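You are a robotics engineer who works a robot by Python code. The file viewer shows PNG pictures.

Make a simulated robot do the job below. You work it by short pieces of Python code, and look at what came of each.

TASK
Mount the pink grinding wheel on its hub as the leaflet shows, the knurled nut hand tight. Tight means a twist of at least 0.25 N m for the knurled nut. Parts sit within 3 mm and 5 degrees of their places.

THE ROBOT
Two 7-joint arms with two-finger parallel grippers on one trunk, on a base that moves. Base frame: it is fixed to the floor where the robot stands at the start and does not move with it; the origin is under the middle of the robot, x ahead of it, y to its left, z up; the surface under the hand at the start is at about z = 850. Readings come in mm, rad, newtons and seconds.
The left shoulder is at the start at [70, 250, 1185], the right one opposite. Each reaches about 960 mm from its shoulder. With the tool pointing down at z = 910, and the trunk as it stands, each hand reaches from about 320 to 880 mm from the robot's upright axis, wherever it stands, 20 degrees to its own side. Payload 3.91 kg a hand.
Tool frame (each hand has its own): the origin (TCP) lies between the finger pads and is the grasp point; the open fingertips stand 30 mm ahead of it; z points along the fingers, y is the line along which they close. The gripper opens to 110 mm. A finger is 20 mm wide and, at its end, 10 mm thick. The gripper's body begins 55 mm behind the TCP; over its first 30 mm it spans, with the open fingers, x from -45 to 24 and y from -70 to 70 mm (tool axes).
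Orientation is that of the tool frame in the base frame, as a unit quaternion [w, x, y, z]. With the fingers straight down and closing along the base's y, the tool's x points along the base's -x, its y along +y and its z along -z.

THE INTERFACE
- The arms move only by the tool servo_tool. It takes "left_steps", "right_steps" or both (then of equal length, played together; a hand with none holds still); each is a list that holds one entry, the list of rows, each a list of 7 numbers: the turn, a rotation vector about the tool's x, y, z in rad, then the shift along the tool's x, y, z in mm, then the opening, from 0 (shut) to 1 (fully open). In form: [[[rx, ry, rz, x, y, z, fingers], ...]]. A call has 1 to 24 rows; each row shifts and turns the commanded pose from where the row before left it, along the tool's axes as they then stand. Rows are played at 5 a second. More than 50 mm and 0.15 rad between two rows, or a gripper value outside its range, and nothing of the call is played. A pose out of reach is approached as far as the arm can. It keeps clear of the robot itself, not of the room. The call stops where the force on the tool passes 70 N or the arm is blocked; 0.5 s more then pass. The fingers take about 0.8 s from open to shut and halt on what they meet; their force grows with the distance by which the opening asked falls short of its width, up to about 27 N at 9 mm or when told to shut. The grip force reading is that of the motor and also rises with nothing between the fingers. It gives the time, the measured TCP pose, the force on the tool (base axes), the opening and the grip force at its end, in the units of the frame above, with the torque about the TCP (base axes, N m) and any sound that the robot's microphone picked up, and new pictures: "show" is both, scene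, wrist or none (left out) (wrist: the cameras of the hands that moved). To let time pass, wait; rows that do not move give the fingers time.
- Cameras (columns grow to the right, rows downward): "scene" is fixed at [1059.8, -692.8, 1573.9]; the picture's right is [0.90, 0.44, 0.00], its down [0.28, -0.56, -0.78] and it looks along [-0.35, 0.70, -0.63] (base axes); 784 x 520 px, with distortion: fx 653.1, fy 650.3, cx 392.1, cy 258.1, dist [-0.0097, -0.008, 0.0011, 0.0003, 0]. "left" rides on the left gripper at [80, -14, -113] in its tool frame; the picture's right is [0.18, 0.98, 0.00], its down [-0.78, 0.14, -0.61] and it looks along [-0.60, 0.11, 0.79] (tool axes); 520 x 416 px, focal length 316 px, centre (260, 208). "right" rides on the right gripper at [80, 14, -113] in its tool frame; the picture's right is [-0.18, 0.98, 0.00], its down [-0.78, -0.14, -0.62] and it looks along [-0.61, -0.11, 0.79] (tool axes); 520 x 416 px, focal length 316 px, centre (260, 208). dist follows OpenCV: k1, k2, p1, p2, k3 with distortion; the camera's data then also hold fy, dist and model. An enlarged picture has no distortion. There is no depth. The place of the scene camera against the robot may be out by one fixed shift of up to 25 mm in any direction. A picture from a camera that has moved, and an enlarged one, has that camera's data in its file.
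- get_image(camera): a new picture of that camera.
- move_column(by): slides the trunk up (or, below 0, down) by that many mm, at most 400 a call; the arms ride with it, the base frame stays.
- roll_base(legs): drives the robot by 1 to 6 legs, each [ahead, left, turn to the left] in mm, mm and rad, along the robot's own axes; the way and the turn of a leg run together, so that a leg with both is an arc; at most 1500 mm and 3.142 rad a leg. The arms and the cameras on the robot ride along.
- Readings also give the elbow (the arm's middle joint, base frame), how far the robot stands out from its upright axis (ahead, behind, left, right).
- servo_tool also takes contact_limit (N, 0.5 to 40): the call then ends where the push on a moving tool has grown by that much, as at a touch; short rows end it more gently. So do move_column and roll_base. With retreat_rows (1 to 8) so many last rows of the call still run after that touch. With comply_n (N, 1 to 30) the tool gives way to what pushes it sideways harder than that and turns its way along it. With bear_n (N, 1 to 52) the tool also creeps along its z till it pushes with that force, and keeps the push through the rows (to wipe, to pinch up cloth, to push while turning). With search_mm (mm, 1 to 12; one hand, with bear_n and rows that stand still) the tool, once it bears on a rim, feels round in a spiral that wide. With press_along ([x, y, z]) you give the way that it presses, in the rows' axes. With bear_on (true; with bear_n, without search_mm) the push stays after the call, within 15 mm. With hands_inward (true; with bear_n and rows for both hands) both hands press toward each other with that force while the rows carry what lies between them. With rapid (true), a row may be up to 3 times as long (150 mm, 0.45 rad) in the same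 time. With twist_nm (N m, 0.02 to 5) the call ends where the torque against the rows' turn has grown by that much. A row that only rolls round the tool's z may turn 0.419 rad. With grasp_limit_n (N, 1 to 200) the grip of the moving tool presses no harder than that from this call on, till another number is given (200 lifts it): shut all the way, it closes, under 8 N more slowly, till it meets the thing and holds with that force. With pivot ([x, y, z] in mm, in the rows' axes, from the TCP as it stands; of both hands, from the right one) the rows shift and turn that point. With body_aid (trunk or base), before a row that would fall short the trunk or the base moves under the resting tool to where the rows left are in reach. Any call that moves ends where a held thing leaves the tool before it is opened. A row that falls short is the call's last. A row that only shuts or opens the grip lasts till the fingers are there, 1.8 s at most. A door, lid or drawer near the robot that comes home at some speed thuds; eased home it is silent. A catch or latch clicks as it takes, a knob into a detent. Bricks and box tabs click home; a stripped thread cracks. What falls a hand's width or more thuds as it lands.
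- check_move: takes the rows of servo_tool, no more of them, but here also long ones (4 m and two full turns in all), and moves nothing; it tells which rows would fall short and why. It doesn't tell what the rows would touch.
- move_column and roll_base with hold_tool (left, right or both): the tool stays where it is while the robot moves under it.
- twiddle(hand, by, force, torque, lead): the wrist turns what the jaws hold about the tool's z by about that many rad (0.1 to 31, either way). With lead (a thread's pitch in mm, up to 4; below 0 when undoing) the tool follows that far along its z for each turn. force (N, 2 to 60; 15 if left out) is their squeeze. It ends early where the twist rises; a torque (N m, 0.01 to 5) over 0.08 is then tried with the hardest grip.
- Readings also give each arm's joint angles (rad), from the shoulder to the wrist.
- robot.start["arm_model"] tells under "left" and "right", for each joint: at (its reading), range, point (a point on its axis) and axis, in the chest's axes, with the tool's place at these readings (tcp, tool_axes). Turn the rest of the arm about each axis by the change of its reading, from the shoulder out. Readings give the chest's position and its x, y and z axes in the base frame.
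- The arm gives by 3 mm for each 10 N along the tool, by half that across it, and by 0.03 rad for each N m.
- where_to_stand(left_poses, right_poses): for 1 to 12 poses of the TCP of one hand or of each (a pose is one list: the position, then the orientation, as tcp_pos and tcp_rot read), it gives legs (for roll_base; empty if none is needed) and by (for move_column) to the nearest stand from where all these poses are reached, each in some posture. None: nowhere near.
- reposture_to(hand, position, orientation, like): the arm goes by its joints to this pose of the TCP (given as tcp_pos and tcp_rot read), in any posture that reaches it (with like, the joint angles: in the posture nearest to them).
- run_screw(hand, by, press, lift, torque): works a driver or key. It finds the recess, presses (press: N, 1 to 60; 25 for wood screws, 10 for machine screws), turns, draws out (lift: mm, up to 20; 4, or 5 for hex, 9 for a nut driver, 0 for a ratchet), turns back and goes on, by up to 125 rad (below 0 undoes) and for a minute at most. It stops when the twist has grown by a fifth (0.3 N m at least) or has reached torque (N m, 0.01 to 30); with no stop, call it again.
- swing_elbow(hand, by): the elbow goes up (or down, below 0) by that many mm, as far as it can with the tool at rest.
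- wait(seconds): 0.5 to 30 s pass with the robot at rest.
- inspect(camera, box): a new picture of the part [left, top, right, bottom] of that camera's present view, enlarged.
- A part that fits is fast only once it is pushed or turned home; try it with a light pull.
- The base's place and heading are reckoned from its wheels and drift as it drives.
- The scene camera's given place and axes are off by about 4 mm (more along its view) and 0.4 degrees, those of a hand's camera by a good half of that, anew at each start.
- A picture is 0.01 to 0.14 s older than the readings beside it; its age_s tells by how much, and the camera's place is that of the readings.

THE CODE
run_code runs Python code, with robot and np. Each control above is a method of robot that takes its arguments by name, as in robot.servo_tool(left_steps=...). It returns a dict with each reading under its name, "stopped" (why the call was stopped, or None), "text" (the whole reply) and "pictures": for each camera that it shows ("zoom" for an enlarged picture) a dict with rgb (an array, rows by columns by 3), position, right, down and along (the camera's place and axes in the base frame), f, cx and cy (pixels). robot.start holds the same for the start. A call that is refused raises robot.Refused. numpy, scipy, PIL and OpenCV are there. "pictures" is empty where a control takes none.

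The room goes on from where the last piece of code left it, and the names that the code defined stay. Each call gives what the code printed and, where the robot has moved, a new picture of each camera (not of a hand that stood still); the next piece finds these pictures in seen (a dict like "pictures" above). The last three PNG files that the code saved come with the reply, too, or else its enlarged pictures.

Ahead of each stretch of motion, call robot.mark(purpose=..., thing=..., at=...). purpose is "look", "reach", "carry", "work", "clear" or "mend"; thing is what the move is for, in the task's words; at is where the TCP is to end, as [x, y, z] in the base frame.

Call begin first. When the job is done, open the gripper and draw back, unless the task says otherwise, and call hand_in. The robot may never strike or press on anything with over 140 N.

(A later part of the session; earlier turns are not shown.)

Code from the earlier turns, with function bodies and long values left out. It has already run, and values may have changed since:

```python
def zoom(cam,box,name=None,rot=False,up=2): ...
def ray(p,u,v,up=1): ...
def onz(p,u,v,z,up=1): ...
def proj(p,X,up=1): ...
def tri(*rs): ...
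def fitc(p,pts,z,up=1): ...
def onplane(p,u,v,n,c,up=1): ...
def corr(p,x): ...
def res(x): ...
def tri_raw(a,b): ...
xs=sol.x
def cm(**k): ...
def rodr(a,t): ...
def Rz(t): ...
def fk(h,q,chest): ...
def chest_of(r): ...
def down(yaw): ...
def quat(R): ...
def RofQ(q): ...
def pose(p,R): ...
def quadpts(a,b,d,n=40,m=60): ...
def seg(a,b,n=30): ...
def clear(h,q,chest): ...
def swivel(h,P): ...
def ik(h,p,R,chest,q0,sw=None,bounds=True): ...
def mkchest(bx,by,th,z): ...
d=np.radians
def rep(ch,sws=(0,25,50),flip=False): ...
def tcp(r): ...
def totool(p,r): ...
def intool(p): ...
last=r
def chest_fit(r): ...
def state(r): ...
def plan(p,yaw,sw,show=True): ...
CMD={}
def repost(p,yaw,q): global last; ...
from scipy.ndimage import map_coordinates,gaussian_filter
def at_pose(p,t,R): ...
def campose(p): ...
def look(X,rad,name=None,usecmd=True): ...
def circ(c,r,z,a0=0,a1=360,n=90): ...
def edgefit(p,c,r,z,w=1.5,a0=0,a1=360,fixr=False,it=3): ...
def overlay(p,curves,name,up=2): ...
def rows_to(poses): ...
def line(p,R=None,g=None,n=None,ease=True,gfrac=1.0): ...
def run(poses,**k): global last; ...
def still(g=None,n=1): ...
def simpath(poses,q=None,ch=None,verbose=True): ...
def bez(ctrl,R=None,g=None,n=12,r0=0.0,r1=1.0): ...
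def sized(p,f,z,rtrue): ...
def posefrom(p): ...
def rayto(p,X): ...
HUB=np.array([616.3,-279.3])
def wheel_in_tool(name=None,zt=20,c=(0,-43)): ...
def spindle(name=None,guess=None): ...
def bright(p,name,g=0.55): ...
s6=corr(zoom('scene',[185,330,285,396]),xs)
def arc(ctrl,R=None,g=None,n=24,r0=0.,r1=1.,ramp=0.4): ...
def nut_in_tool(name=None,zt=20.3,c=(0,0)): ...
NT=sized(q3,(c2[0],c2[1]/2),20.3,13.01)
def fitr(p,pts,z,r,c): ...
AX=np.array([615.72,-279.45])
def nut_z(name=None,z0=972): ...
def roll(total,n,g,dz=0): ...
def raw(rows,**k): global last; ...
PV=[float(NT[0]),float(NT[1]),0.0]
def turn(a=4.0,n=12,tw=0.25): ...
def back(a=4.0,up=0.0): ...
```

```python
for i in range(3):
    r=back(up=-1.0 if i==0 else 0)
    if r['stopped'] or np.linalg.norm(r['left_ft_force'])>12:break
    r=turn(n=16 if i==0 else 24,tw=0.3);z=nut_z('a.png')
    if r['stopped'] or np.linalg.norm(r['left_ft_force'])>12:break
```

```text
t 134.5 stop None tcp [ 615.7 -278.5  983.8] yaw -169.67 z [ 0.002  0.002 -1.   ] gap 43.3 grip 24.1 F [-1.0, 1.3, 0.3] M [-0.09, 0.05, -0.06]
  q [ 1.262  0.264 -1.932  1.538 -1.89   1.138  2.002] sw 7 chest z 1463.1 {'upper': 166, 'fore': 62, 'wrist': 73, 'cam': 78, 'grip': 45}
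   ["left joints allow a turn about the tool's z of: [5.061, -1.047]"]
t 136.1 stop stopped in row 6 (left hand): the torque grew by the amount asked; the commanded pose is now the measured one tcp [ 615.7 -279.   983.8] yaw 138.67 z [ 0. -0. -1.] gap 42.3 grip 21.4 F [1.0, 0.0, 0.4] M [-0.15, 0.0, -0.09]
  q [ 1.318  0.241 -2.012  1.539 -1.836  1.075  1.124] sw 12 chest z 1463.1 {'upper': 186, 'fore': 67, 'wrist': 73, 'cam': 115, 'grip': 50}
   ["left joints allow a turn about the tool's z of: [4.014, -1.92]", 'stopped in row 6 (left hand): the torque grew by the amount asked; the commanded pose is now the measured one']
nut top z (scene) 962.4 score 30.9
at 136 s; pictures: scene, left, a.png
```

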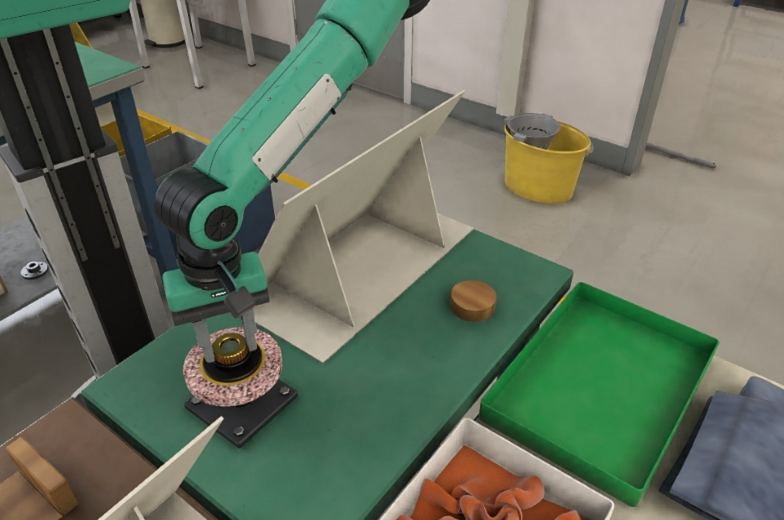

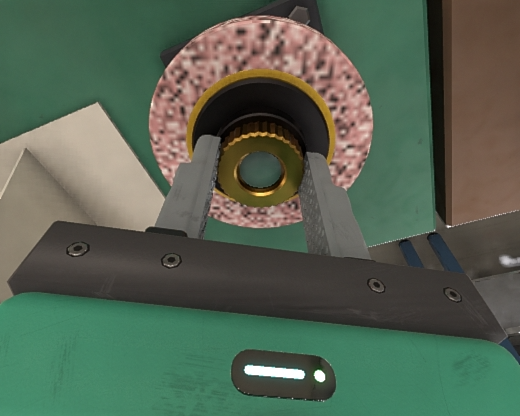

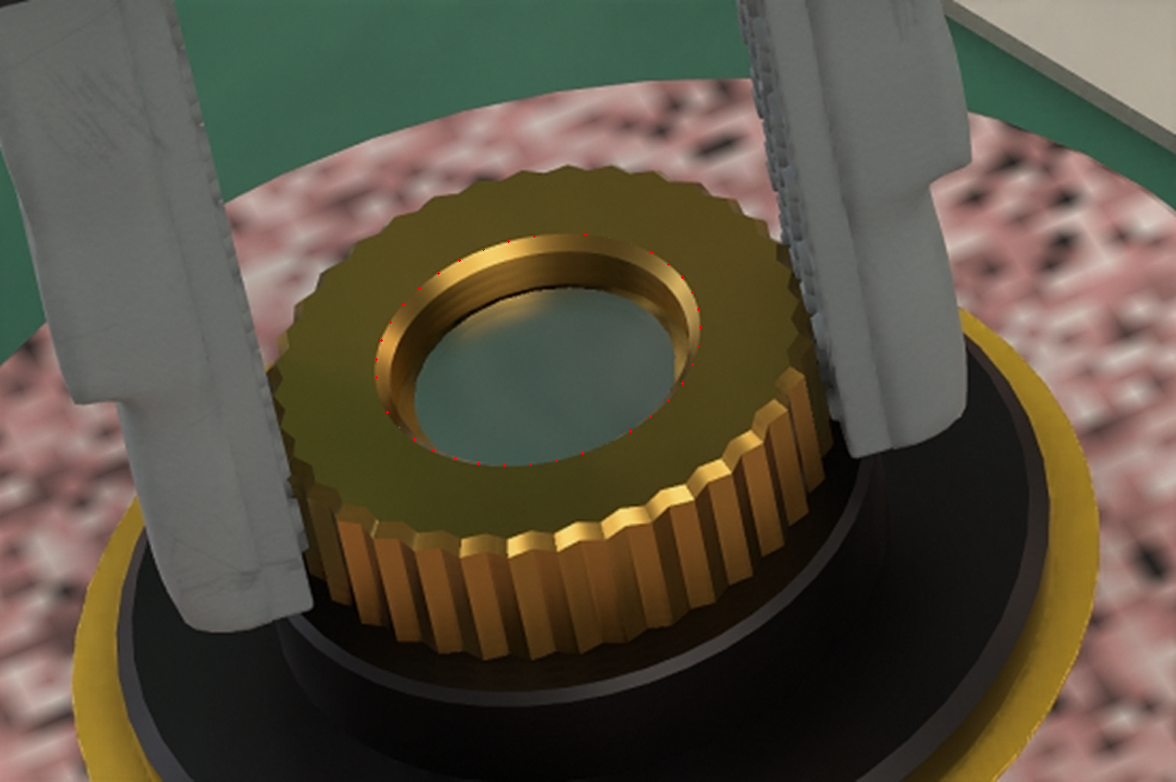

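```python
p=corr(zoom('scene',[205,338,262,376]),xs);bright(p,'a.png',0.55);pz=p
cur=[circ(AX,22,z,-100,0,25) for z in (961.4,950.4,949.4)]+[circ(AX,24,z,-130,20,40) for z in (948,949.4)]
q=dict(p);q['rgb']=np.clip((p['rgb']/255.)**0.55*255,0,255).astype(np.uint8);overlay(q,cur,'b.png')
print('boss top edge s6',[ (z,fitc(s6,[(568,564),(660,573),(850,527),(985,425),(1022,320),(1010,250)],z,2)[:2]) for z in (947.5,948.5,949.5)])
print('blotter',[ (z,fitc(s6,[(226,570),(655,872),(1260,410),(1130,194),(262,428)],z,2)[:2]) for z in (931.5,932.5)])
h=look([*HUB,952],36,usecmd=False);bright(h,'c.png',0.55)
```

```text
boss top edge s6 [(947.5, (array([ 614.751, -279.011]), np.float64(49.623174182949874))), (948.5, (array([ 615.465, -279.7  ]), np.float64(49.54300585752728))), (949.5, (array([ 616.18 , -280.389]), np.float64(49.46283753216947)))]
blotter [(931.5, (array([ 614.941, -278.936]), np.float64(84.16460068749723))), (932.5, (array([ 615.638, -279.608]), np.float64(84.0320553554783)))]
at 136 s; pictures: a.png, b.png, c.png
```

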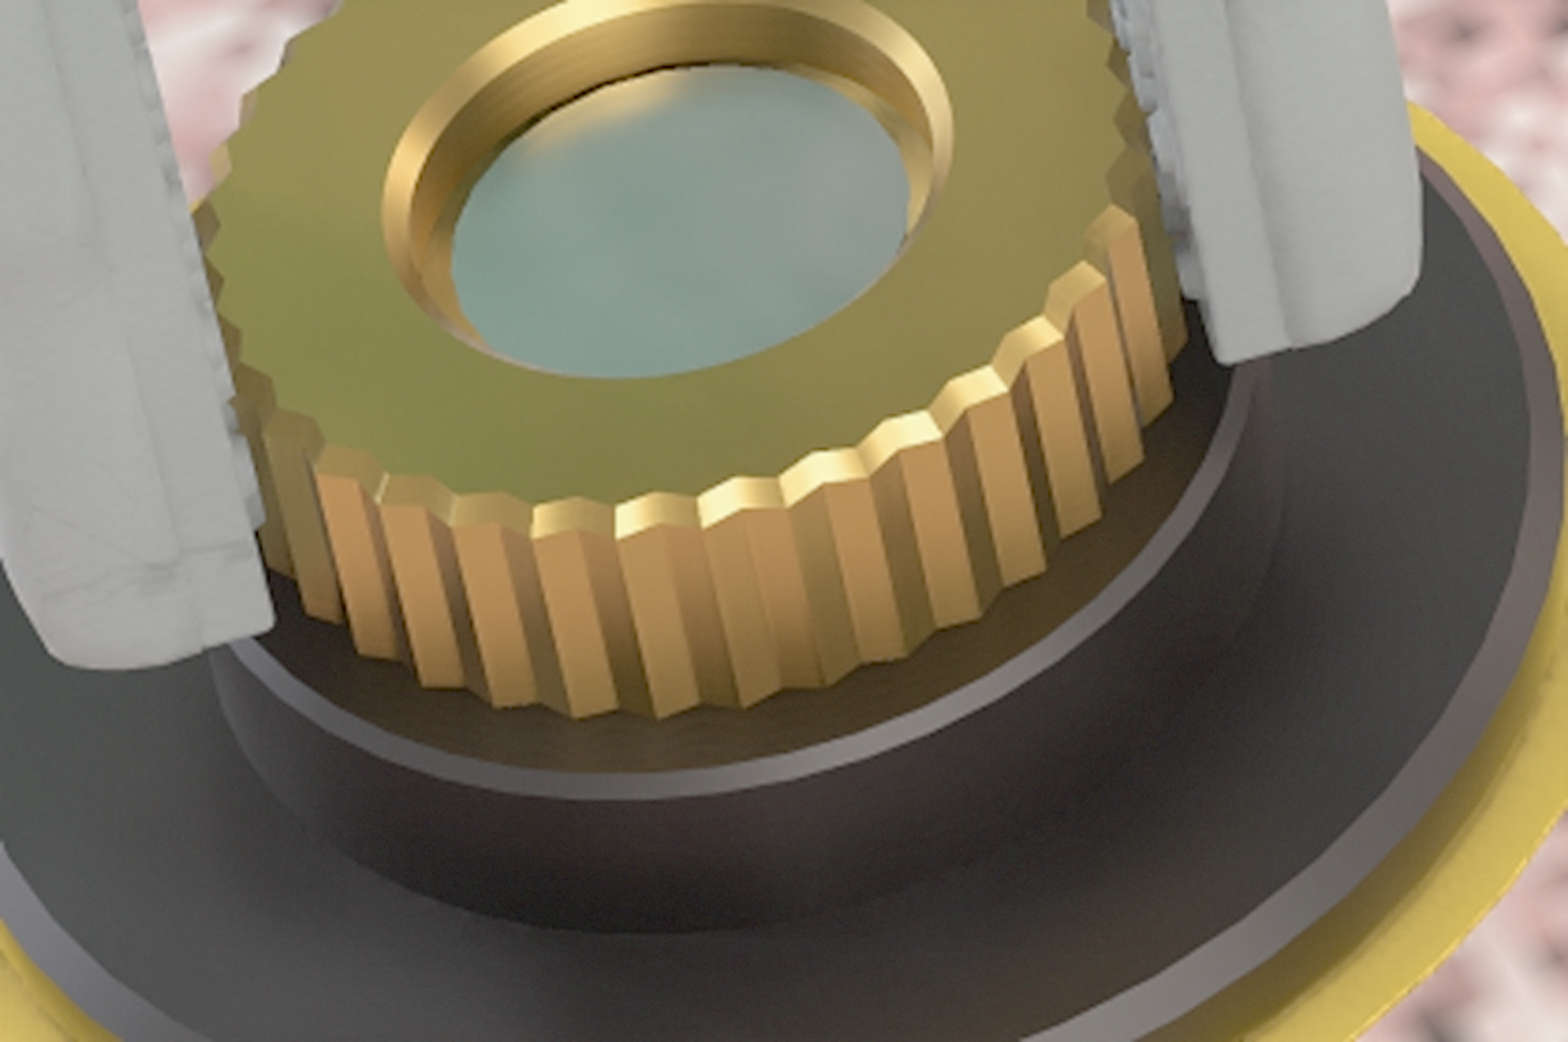

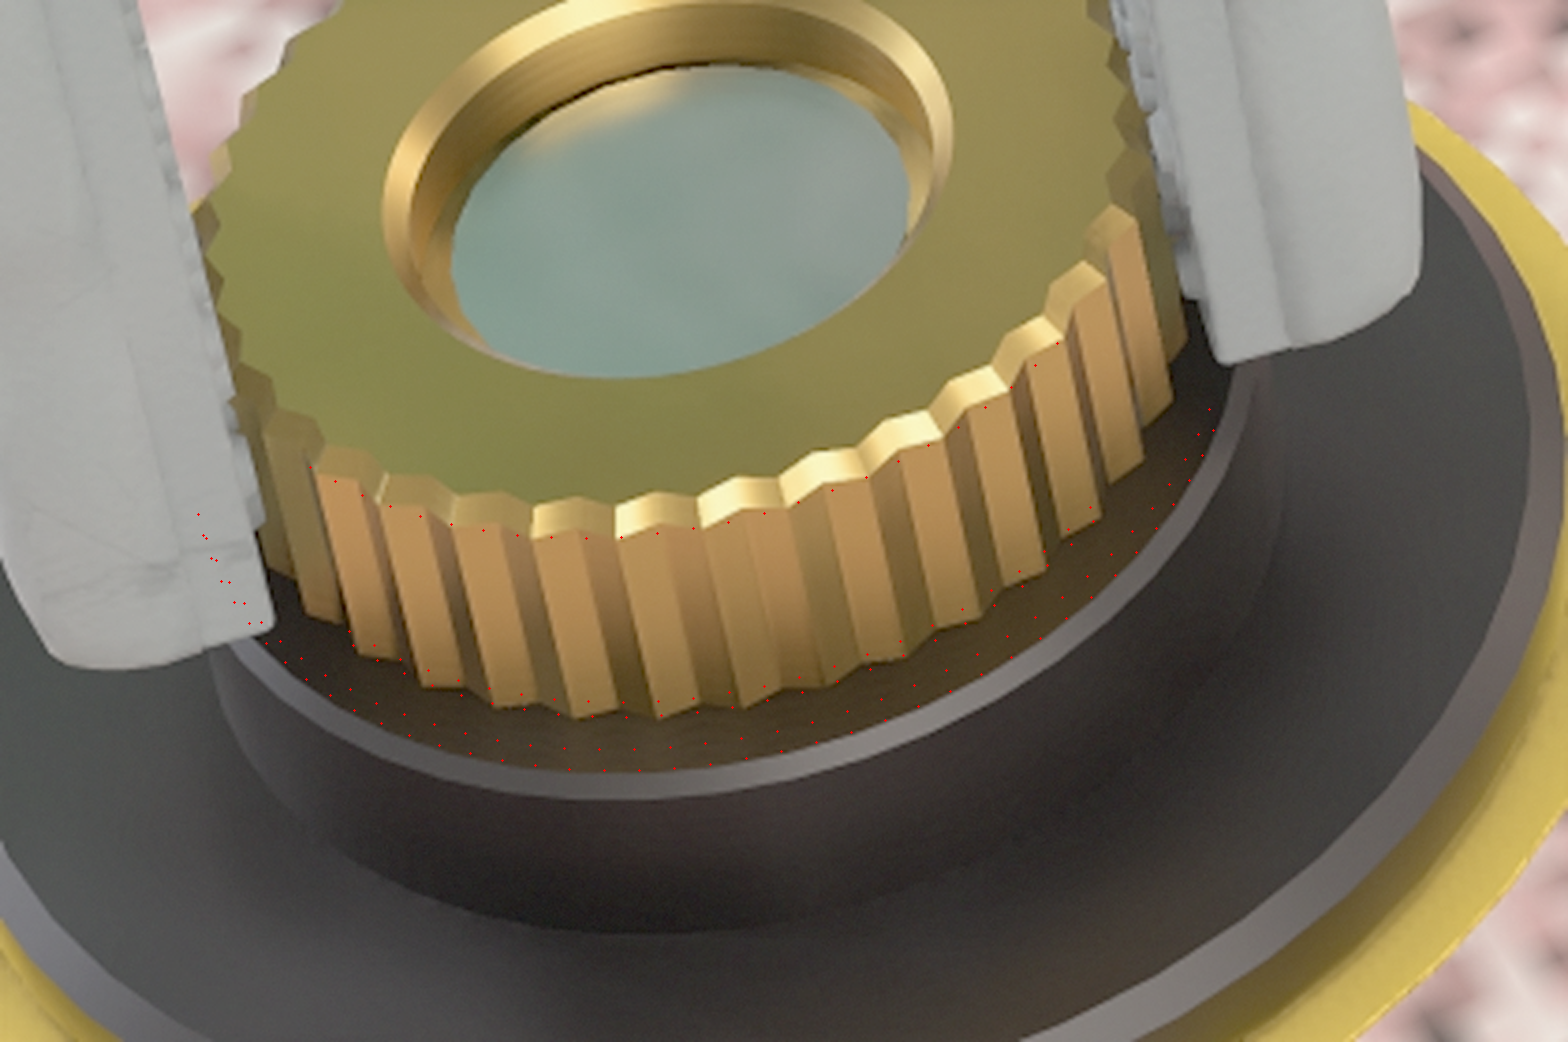

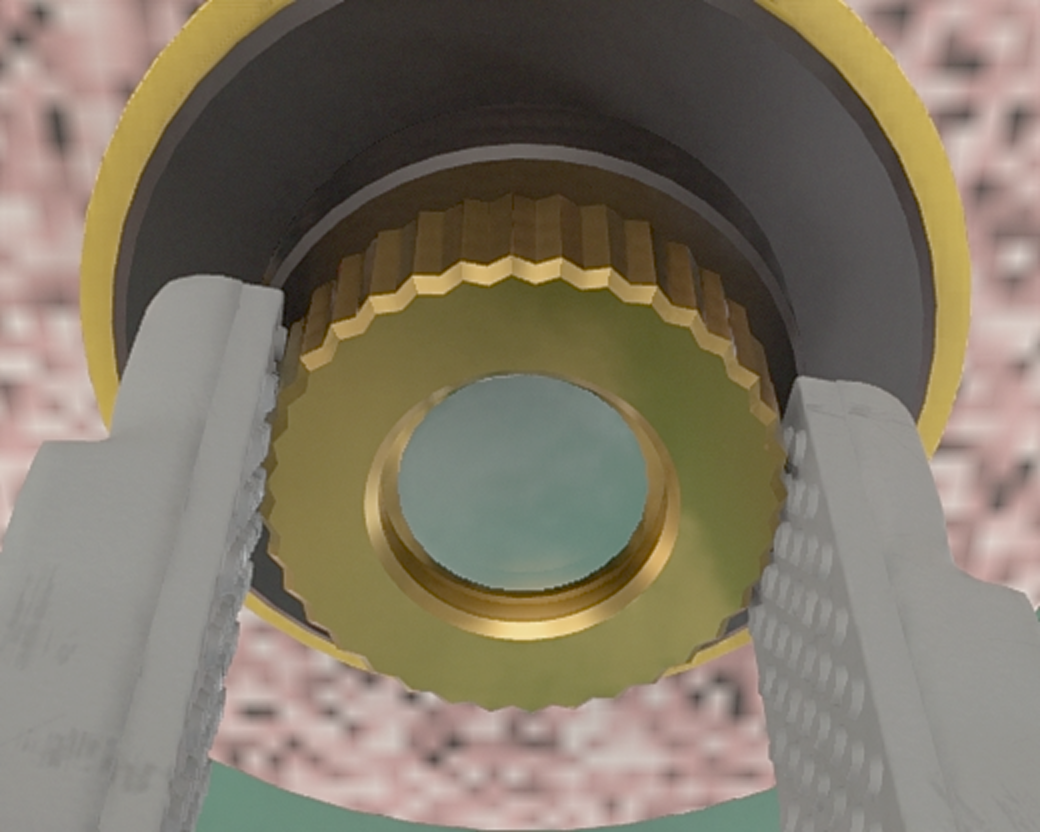

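```python
r=raw([[0,0,0.008,0,0,0,0.0]]*20,twist_nm=0.55,pivot=PV)
nut_z()
p=corr(zoom('scene',[205,338,262,376]),xs);bright(p,'a.png',0.55)
```

```text
t 141.4 stop None tcp [ 617.1 -280.6  982.9] yaw 130.46 z [-0.004  0.002 -1.   ] gap 43.1 grip 23.8 F [0.5, -0.5, 1.1] M [-0.01, 0.01, 0.41]
  q [ 1.323  0.236 -2.021  1.534 -1.826  1.07   0.977] sw 13 chest z 1463.1 {'upper': 188, 'fore': 68, 'wrist': 75, 'cam': 107, 'grip': 59}
   ["left joints allow a turn about the tool's z of: [4.014, -2.094]"]
nut top z (scene) 962.4 score 31.2
at 141 s; pictures: scene, left, a.png
```

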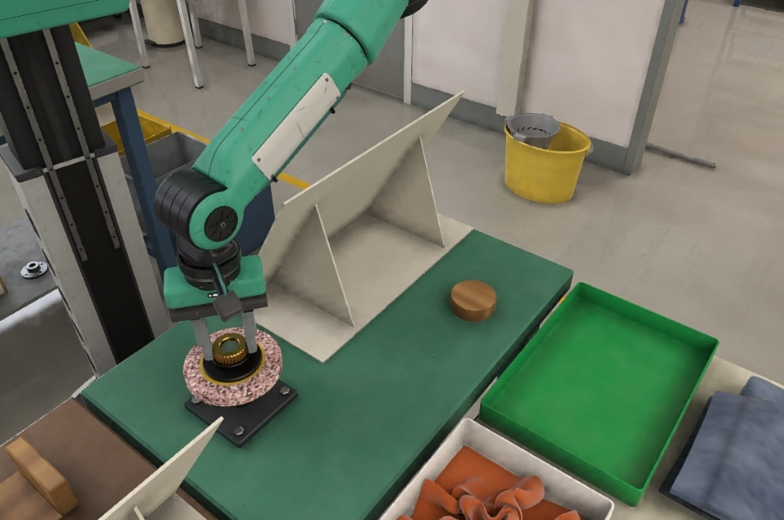

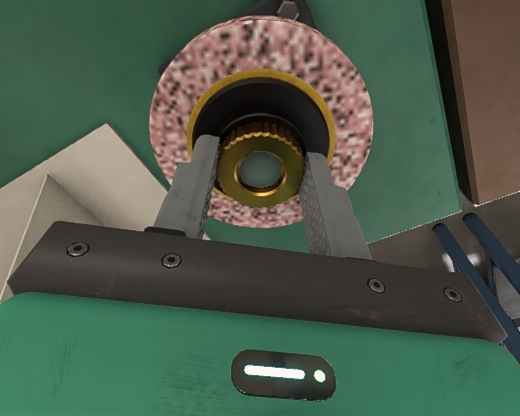

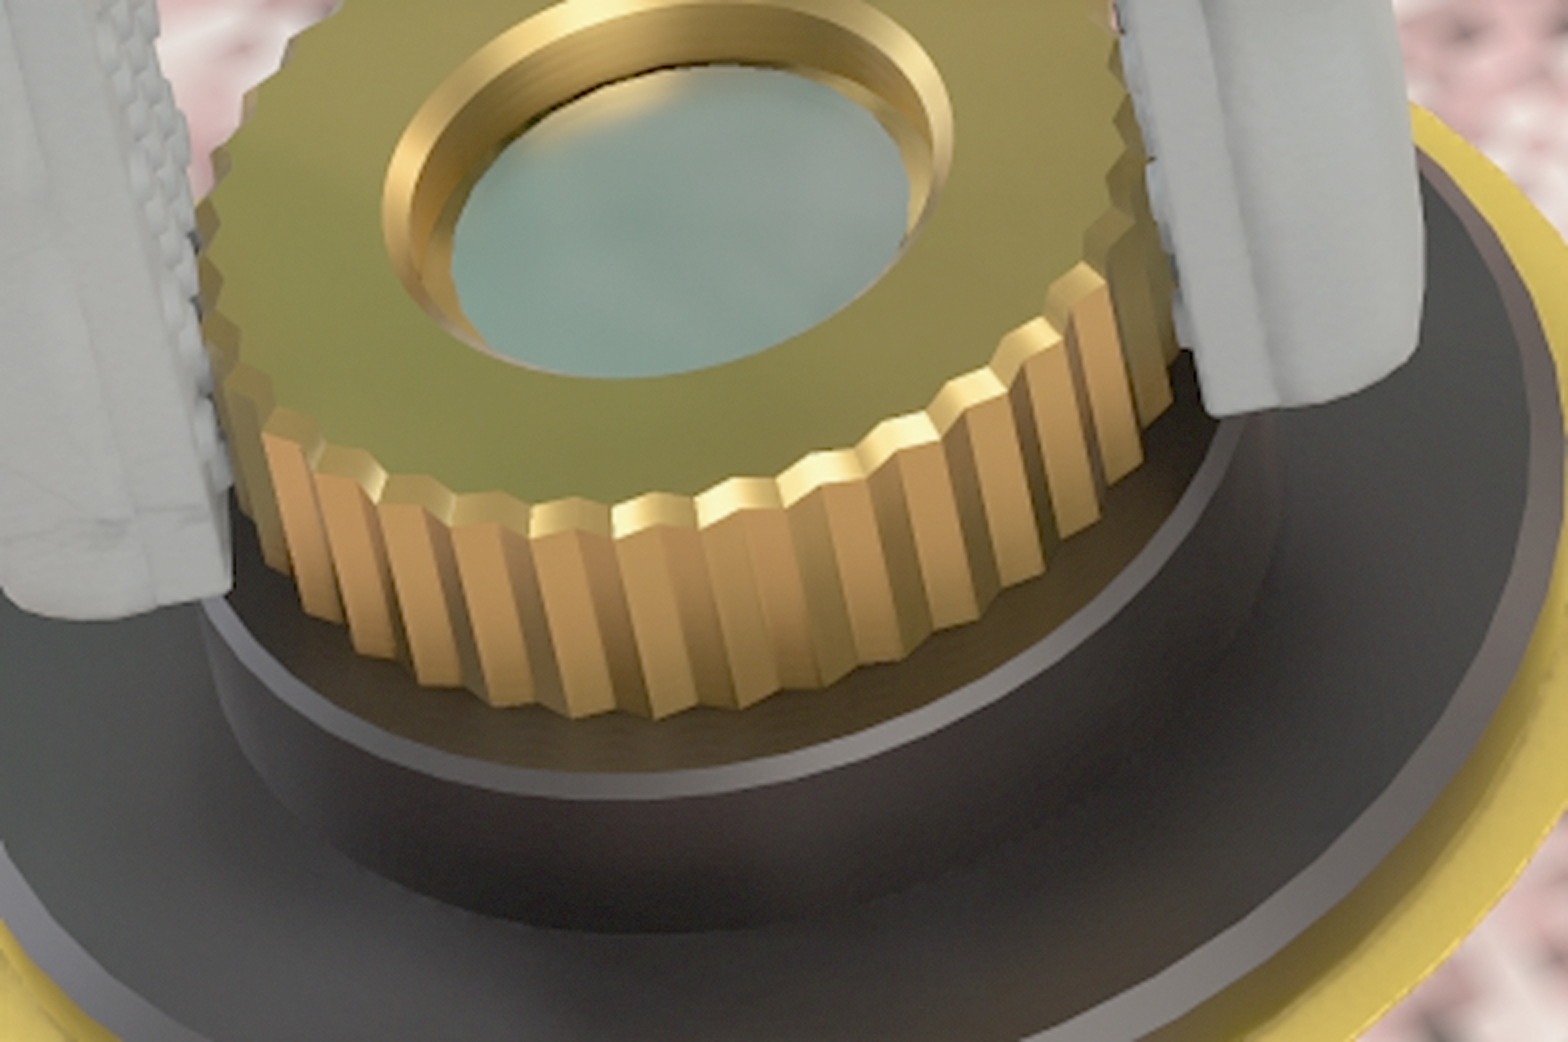

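```python
end=CMD['p']+[-15,-15,140]
robot.mark(purpose='clear',thing='knurled nut',at=[float(x) for x in end])
run(still(70/110))
ps=line(end,g=1.0,n=10);simpath(ps);run(ps)
nut_z()
e1=corr(zoom('scene',[170,320,300,406],'a.png',up=1.5),xs)
e2=look([*HUB,940],72,'b.png',usecmd=False)
print('blotter',edgefit(e1,AX,42,932.5,1.5,-140,40),'flange',edgefit(e1,AX,38,937,1.2,-130,30))
```

```text
t 141.9 stop None tcp [ 615.8 -281.2  982.9] yaw 129.69 z [ 0. -0. -1.] gap 70.2 grip 0.1 F [0.2, -0.4, 0.0] M [0.0, 0.02, 0.01]
  q [ 1.325  0.236 -2.021  1.536 -1.827  1.068  0.965] sw 13 chest z 1462.4 {'upper': 187, 'fore': 68, 'wrist': 76, 'cam': 107, 'grip': 60}
   ["left joints allow a turn about the tool's z of: [4.014, -2.094]"]
sim [ 1.526  0.269 -1.902  1.726 -1.667  1.239  1.037] sw 12 {'upper': 189, 'fore': 71, 'wrist': 75, 'cam': 107, 'grip': 57} 0.0
t 144.2 stop None tcp [ 600.6 -295.5 1122.4] yaw 129.69 z [ 0.004  0.005 -1.   ] gap 110.3 grip 0.1 F [0.2, -0.3, 0.8] M [0.0, -0.02, 0.02]
  q [ 1.527  0.265 -1.909  1.733 -1.677  1.237  1.037] sw 12 chest z 1462.6 {'upper': 269, 'fore': 190, 'wrist': 130, 'cam': 167, 'grip': 92}
   ["left joints allow a turn about the tool's z of: [4.014, -1.92]"]
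nut top z (scene) 962.4 score 31.4
blotter (array([ 615.506, -279.715]), np.float64(42.03), 0.079) flange (array([ 615.985, -279.761]), np.float64(38.16), 0.04)
at 144 s; pictures: scene, left, a.png, b.png
```

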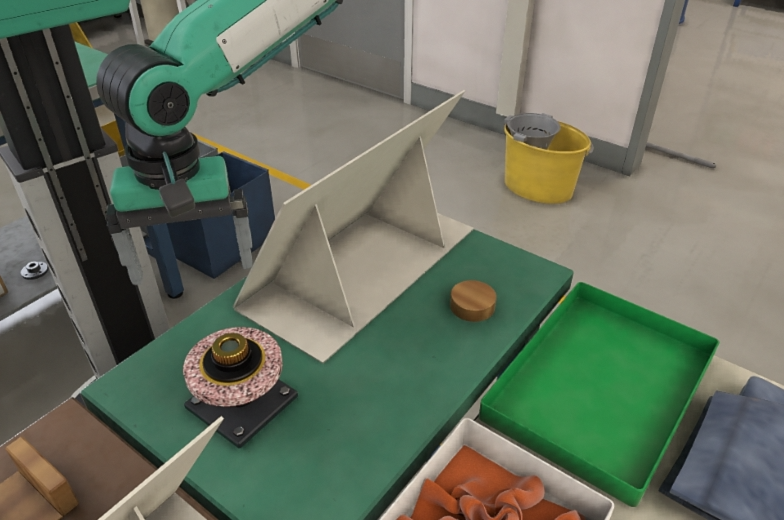

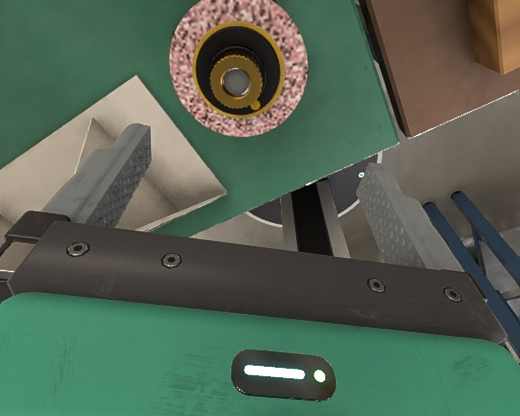

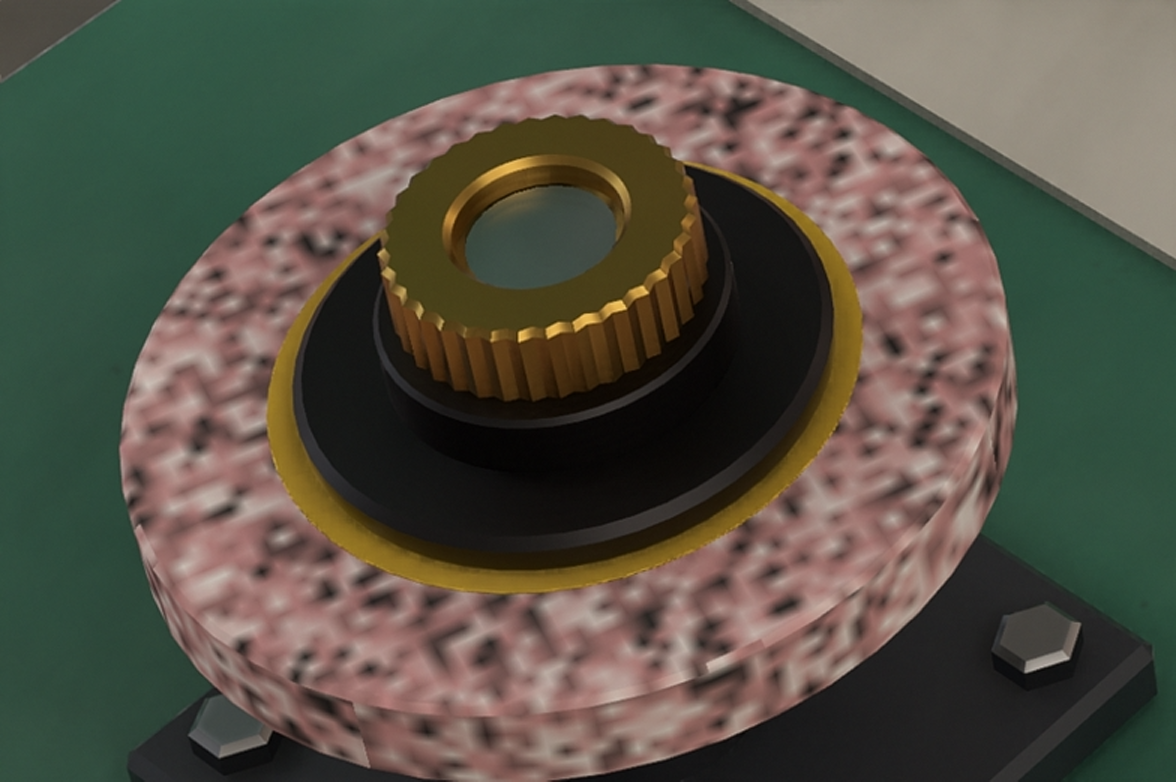

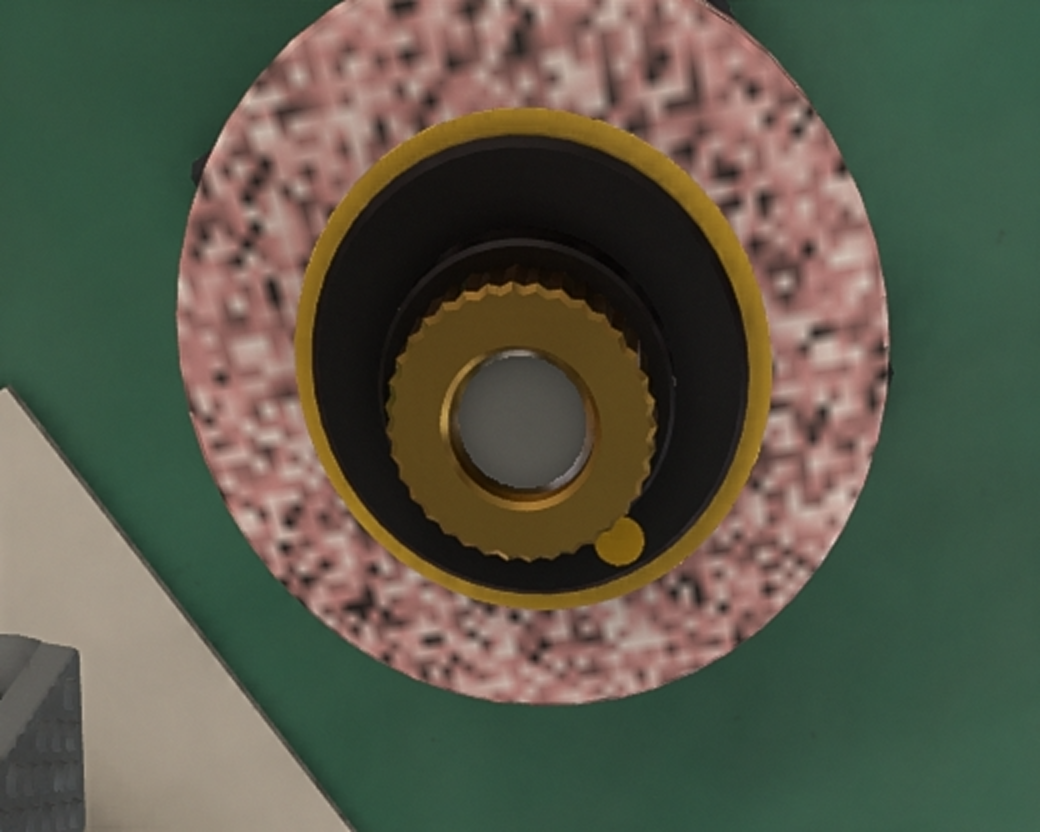

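```python
c=edgefit(e2,HUB,38,937.3,2.5,60,230);dt=onz(e2,620,542,938.8,2)[:2]-c[0]
print(c,np.degrees(np.arctan2(dt[1],dt[0])),'wanted 169.5',np.linalg.norm(dt))
```

```text
(array([ 616.095, -279.887]), np.float64(37.95), 0.05) 169.12845569464312 wanted 169.5 31.472175580126446
at 144 s; pictures: none, as the robot has not moved
```

Request:
hand_in()

```text
Handed in.
```

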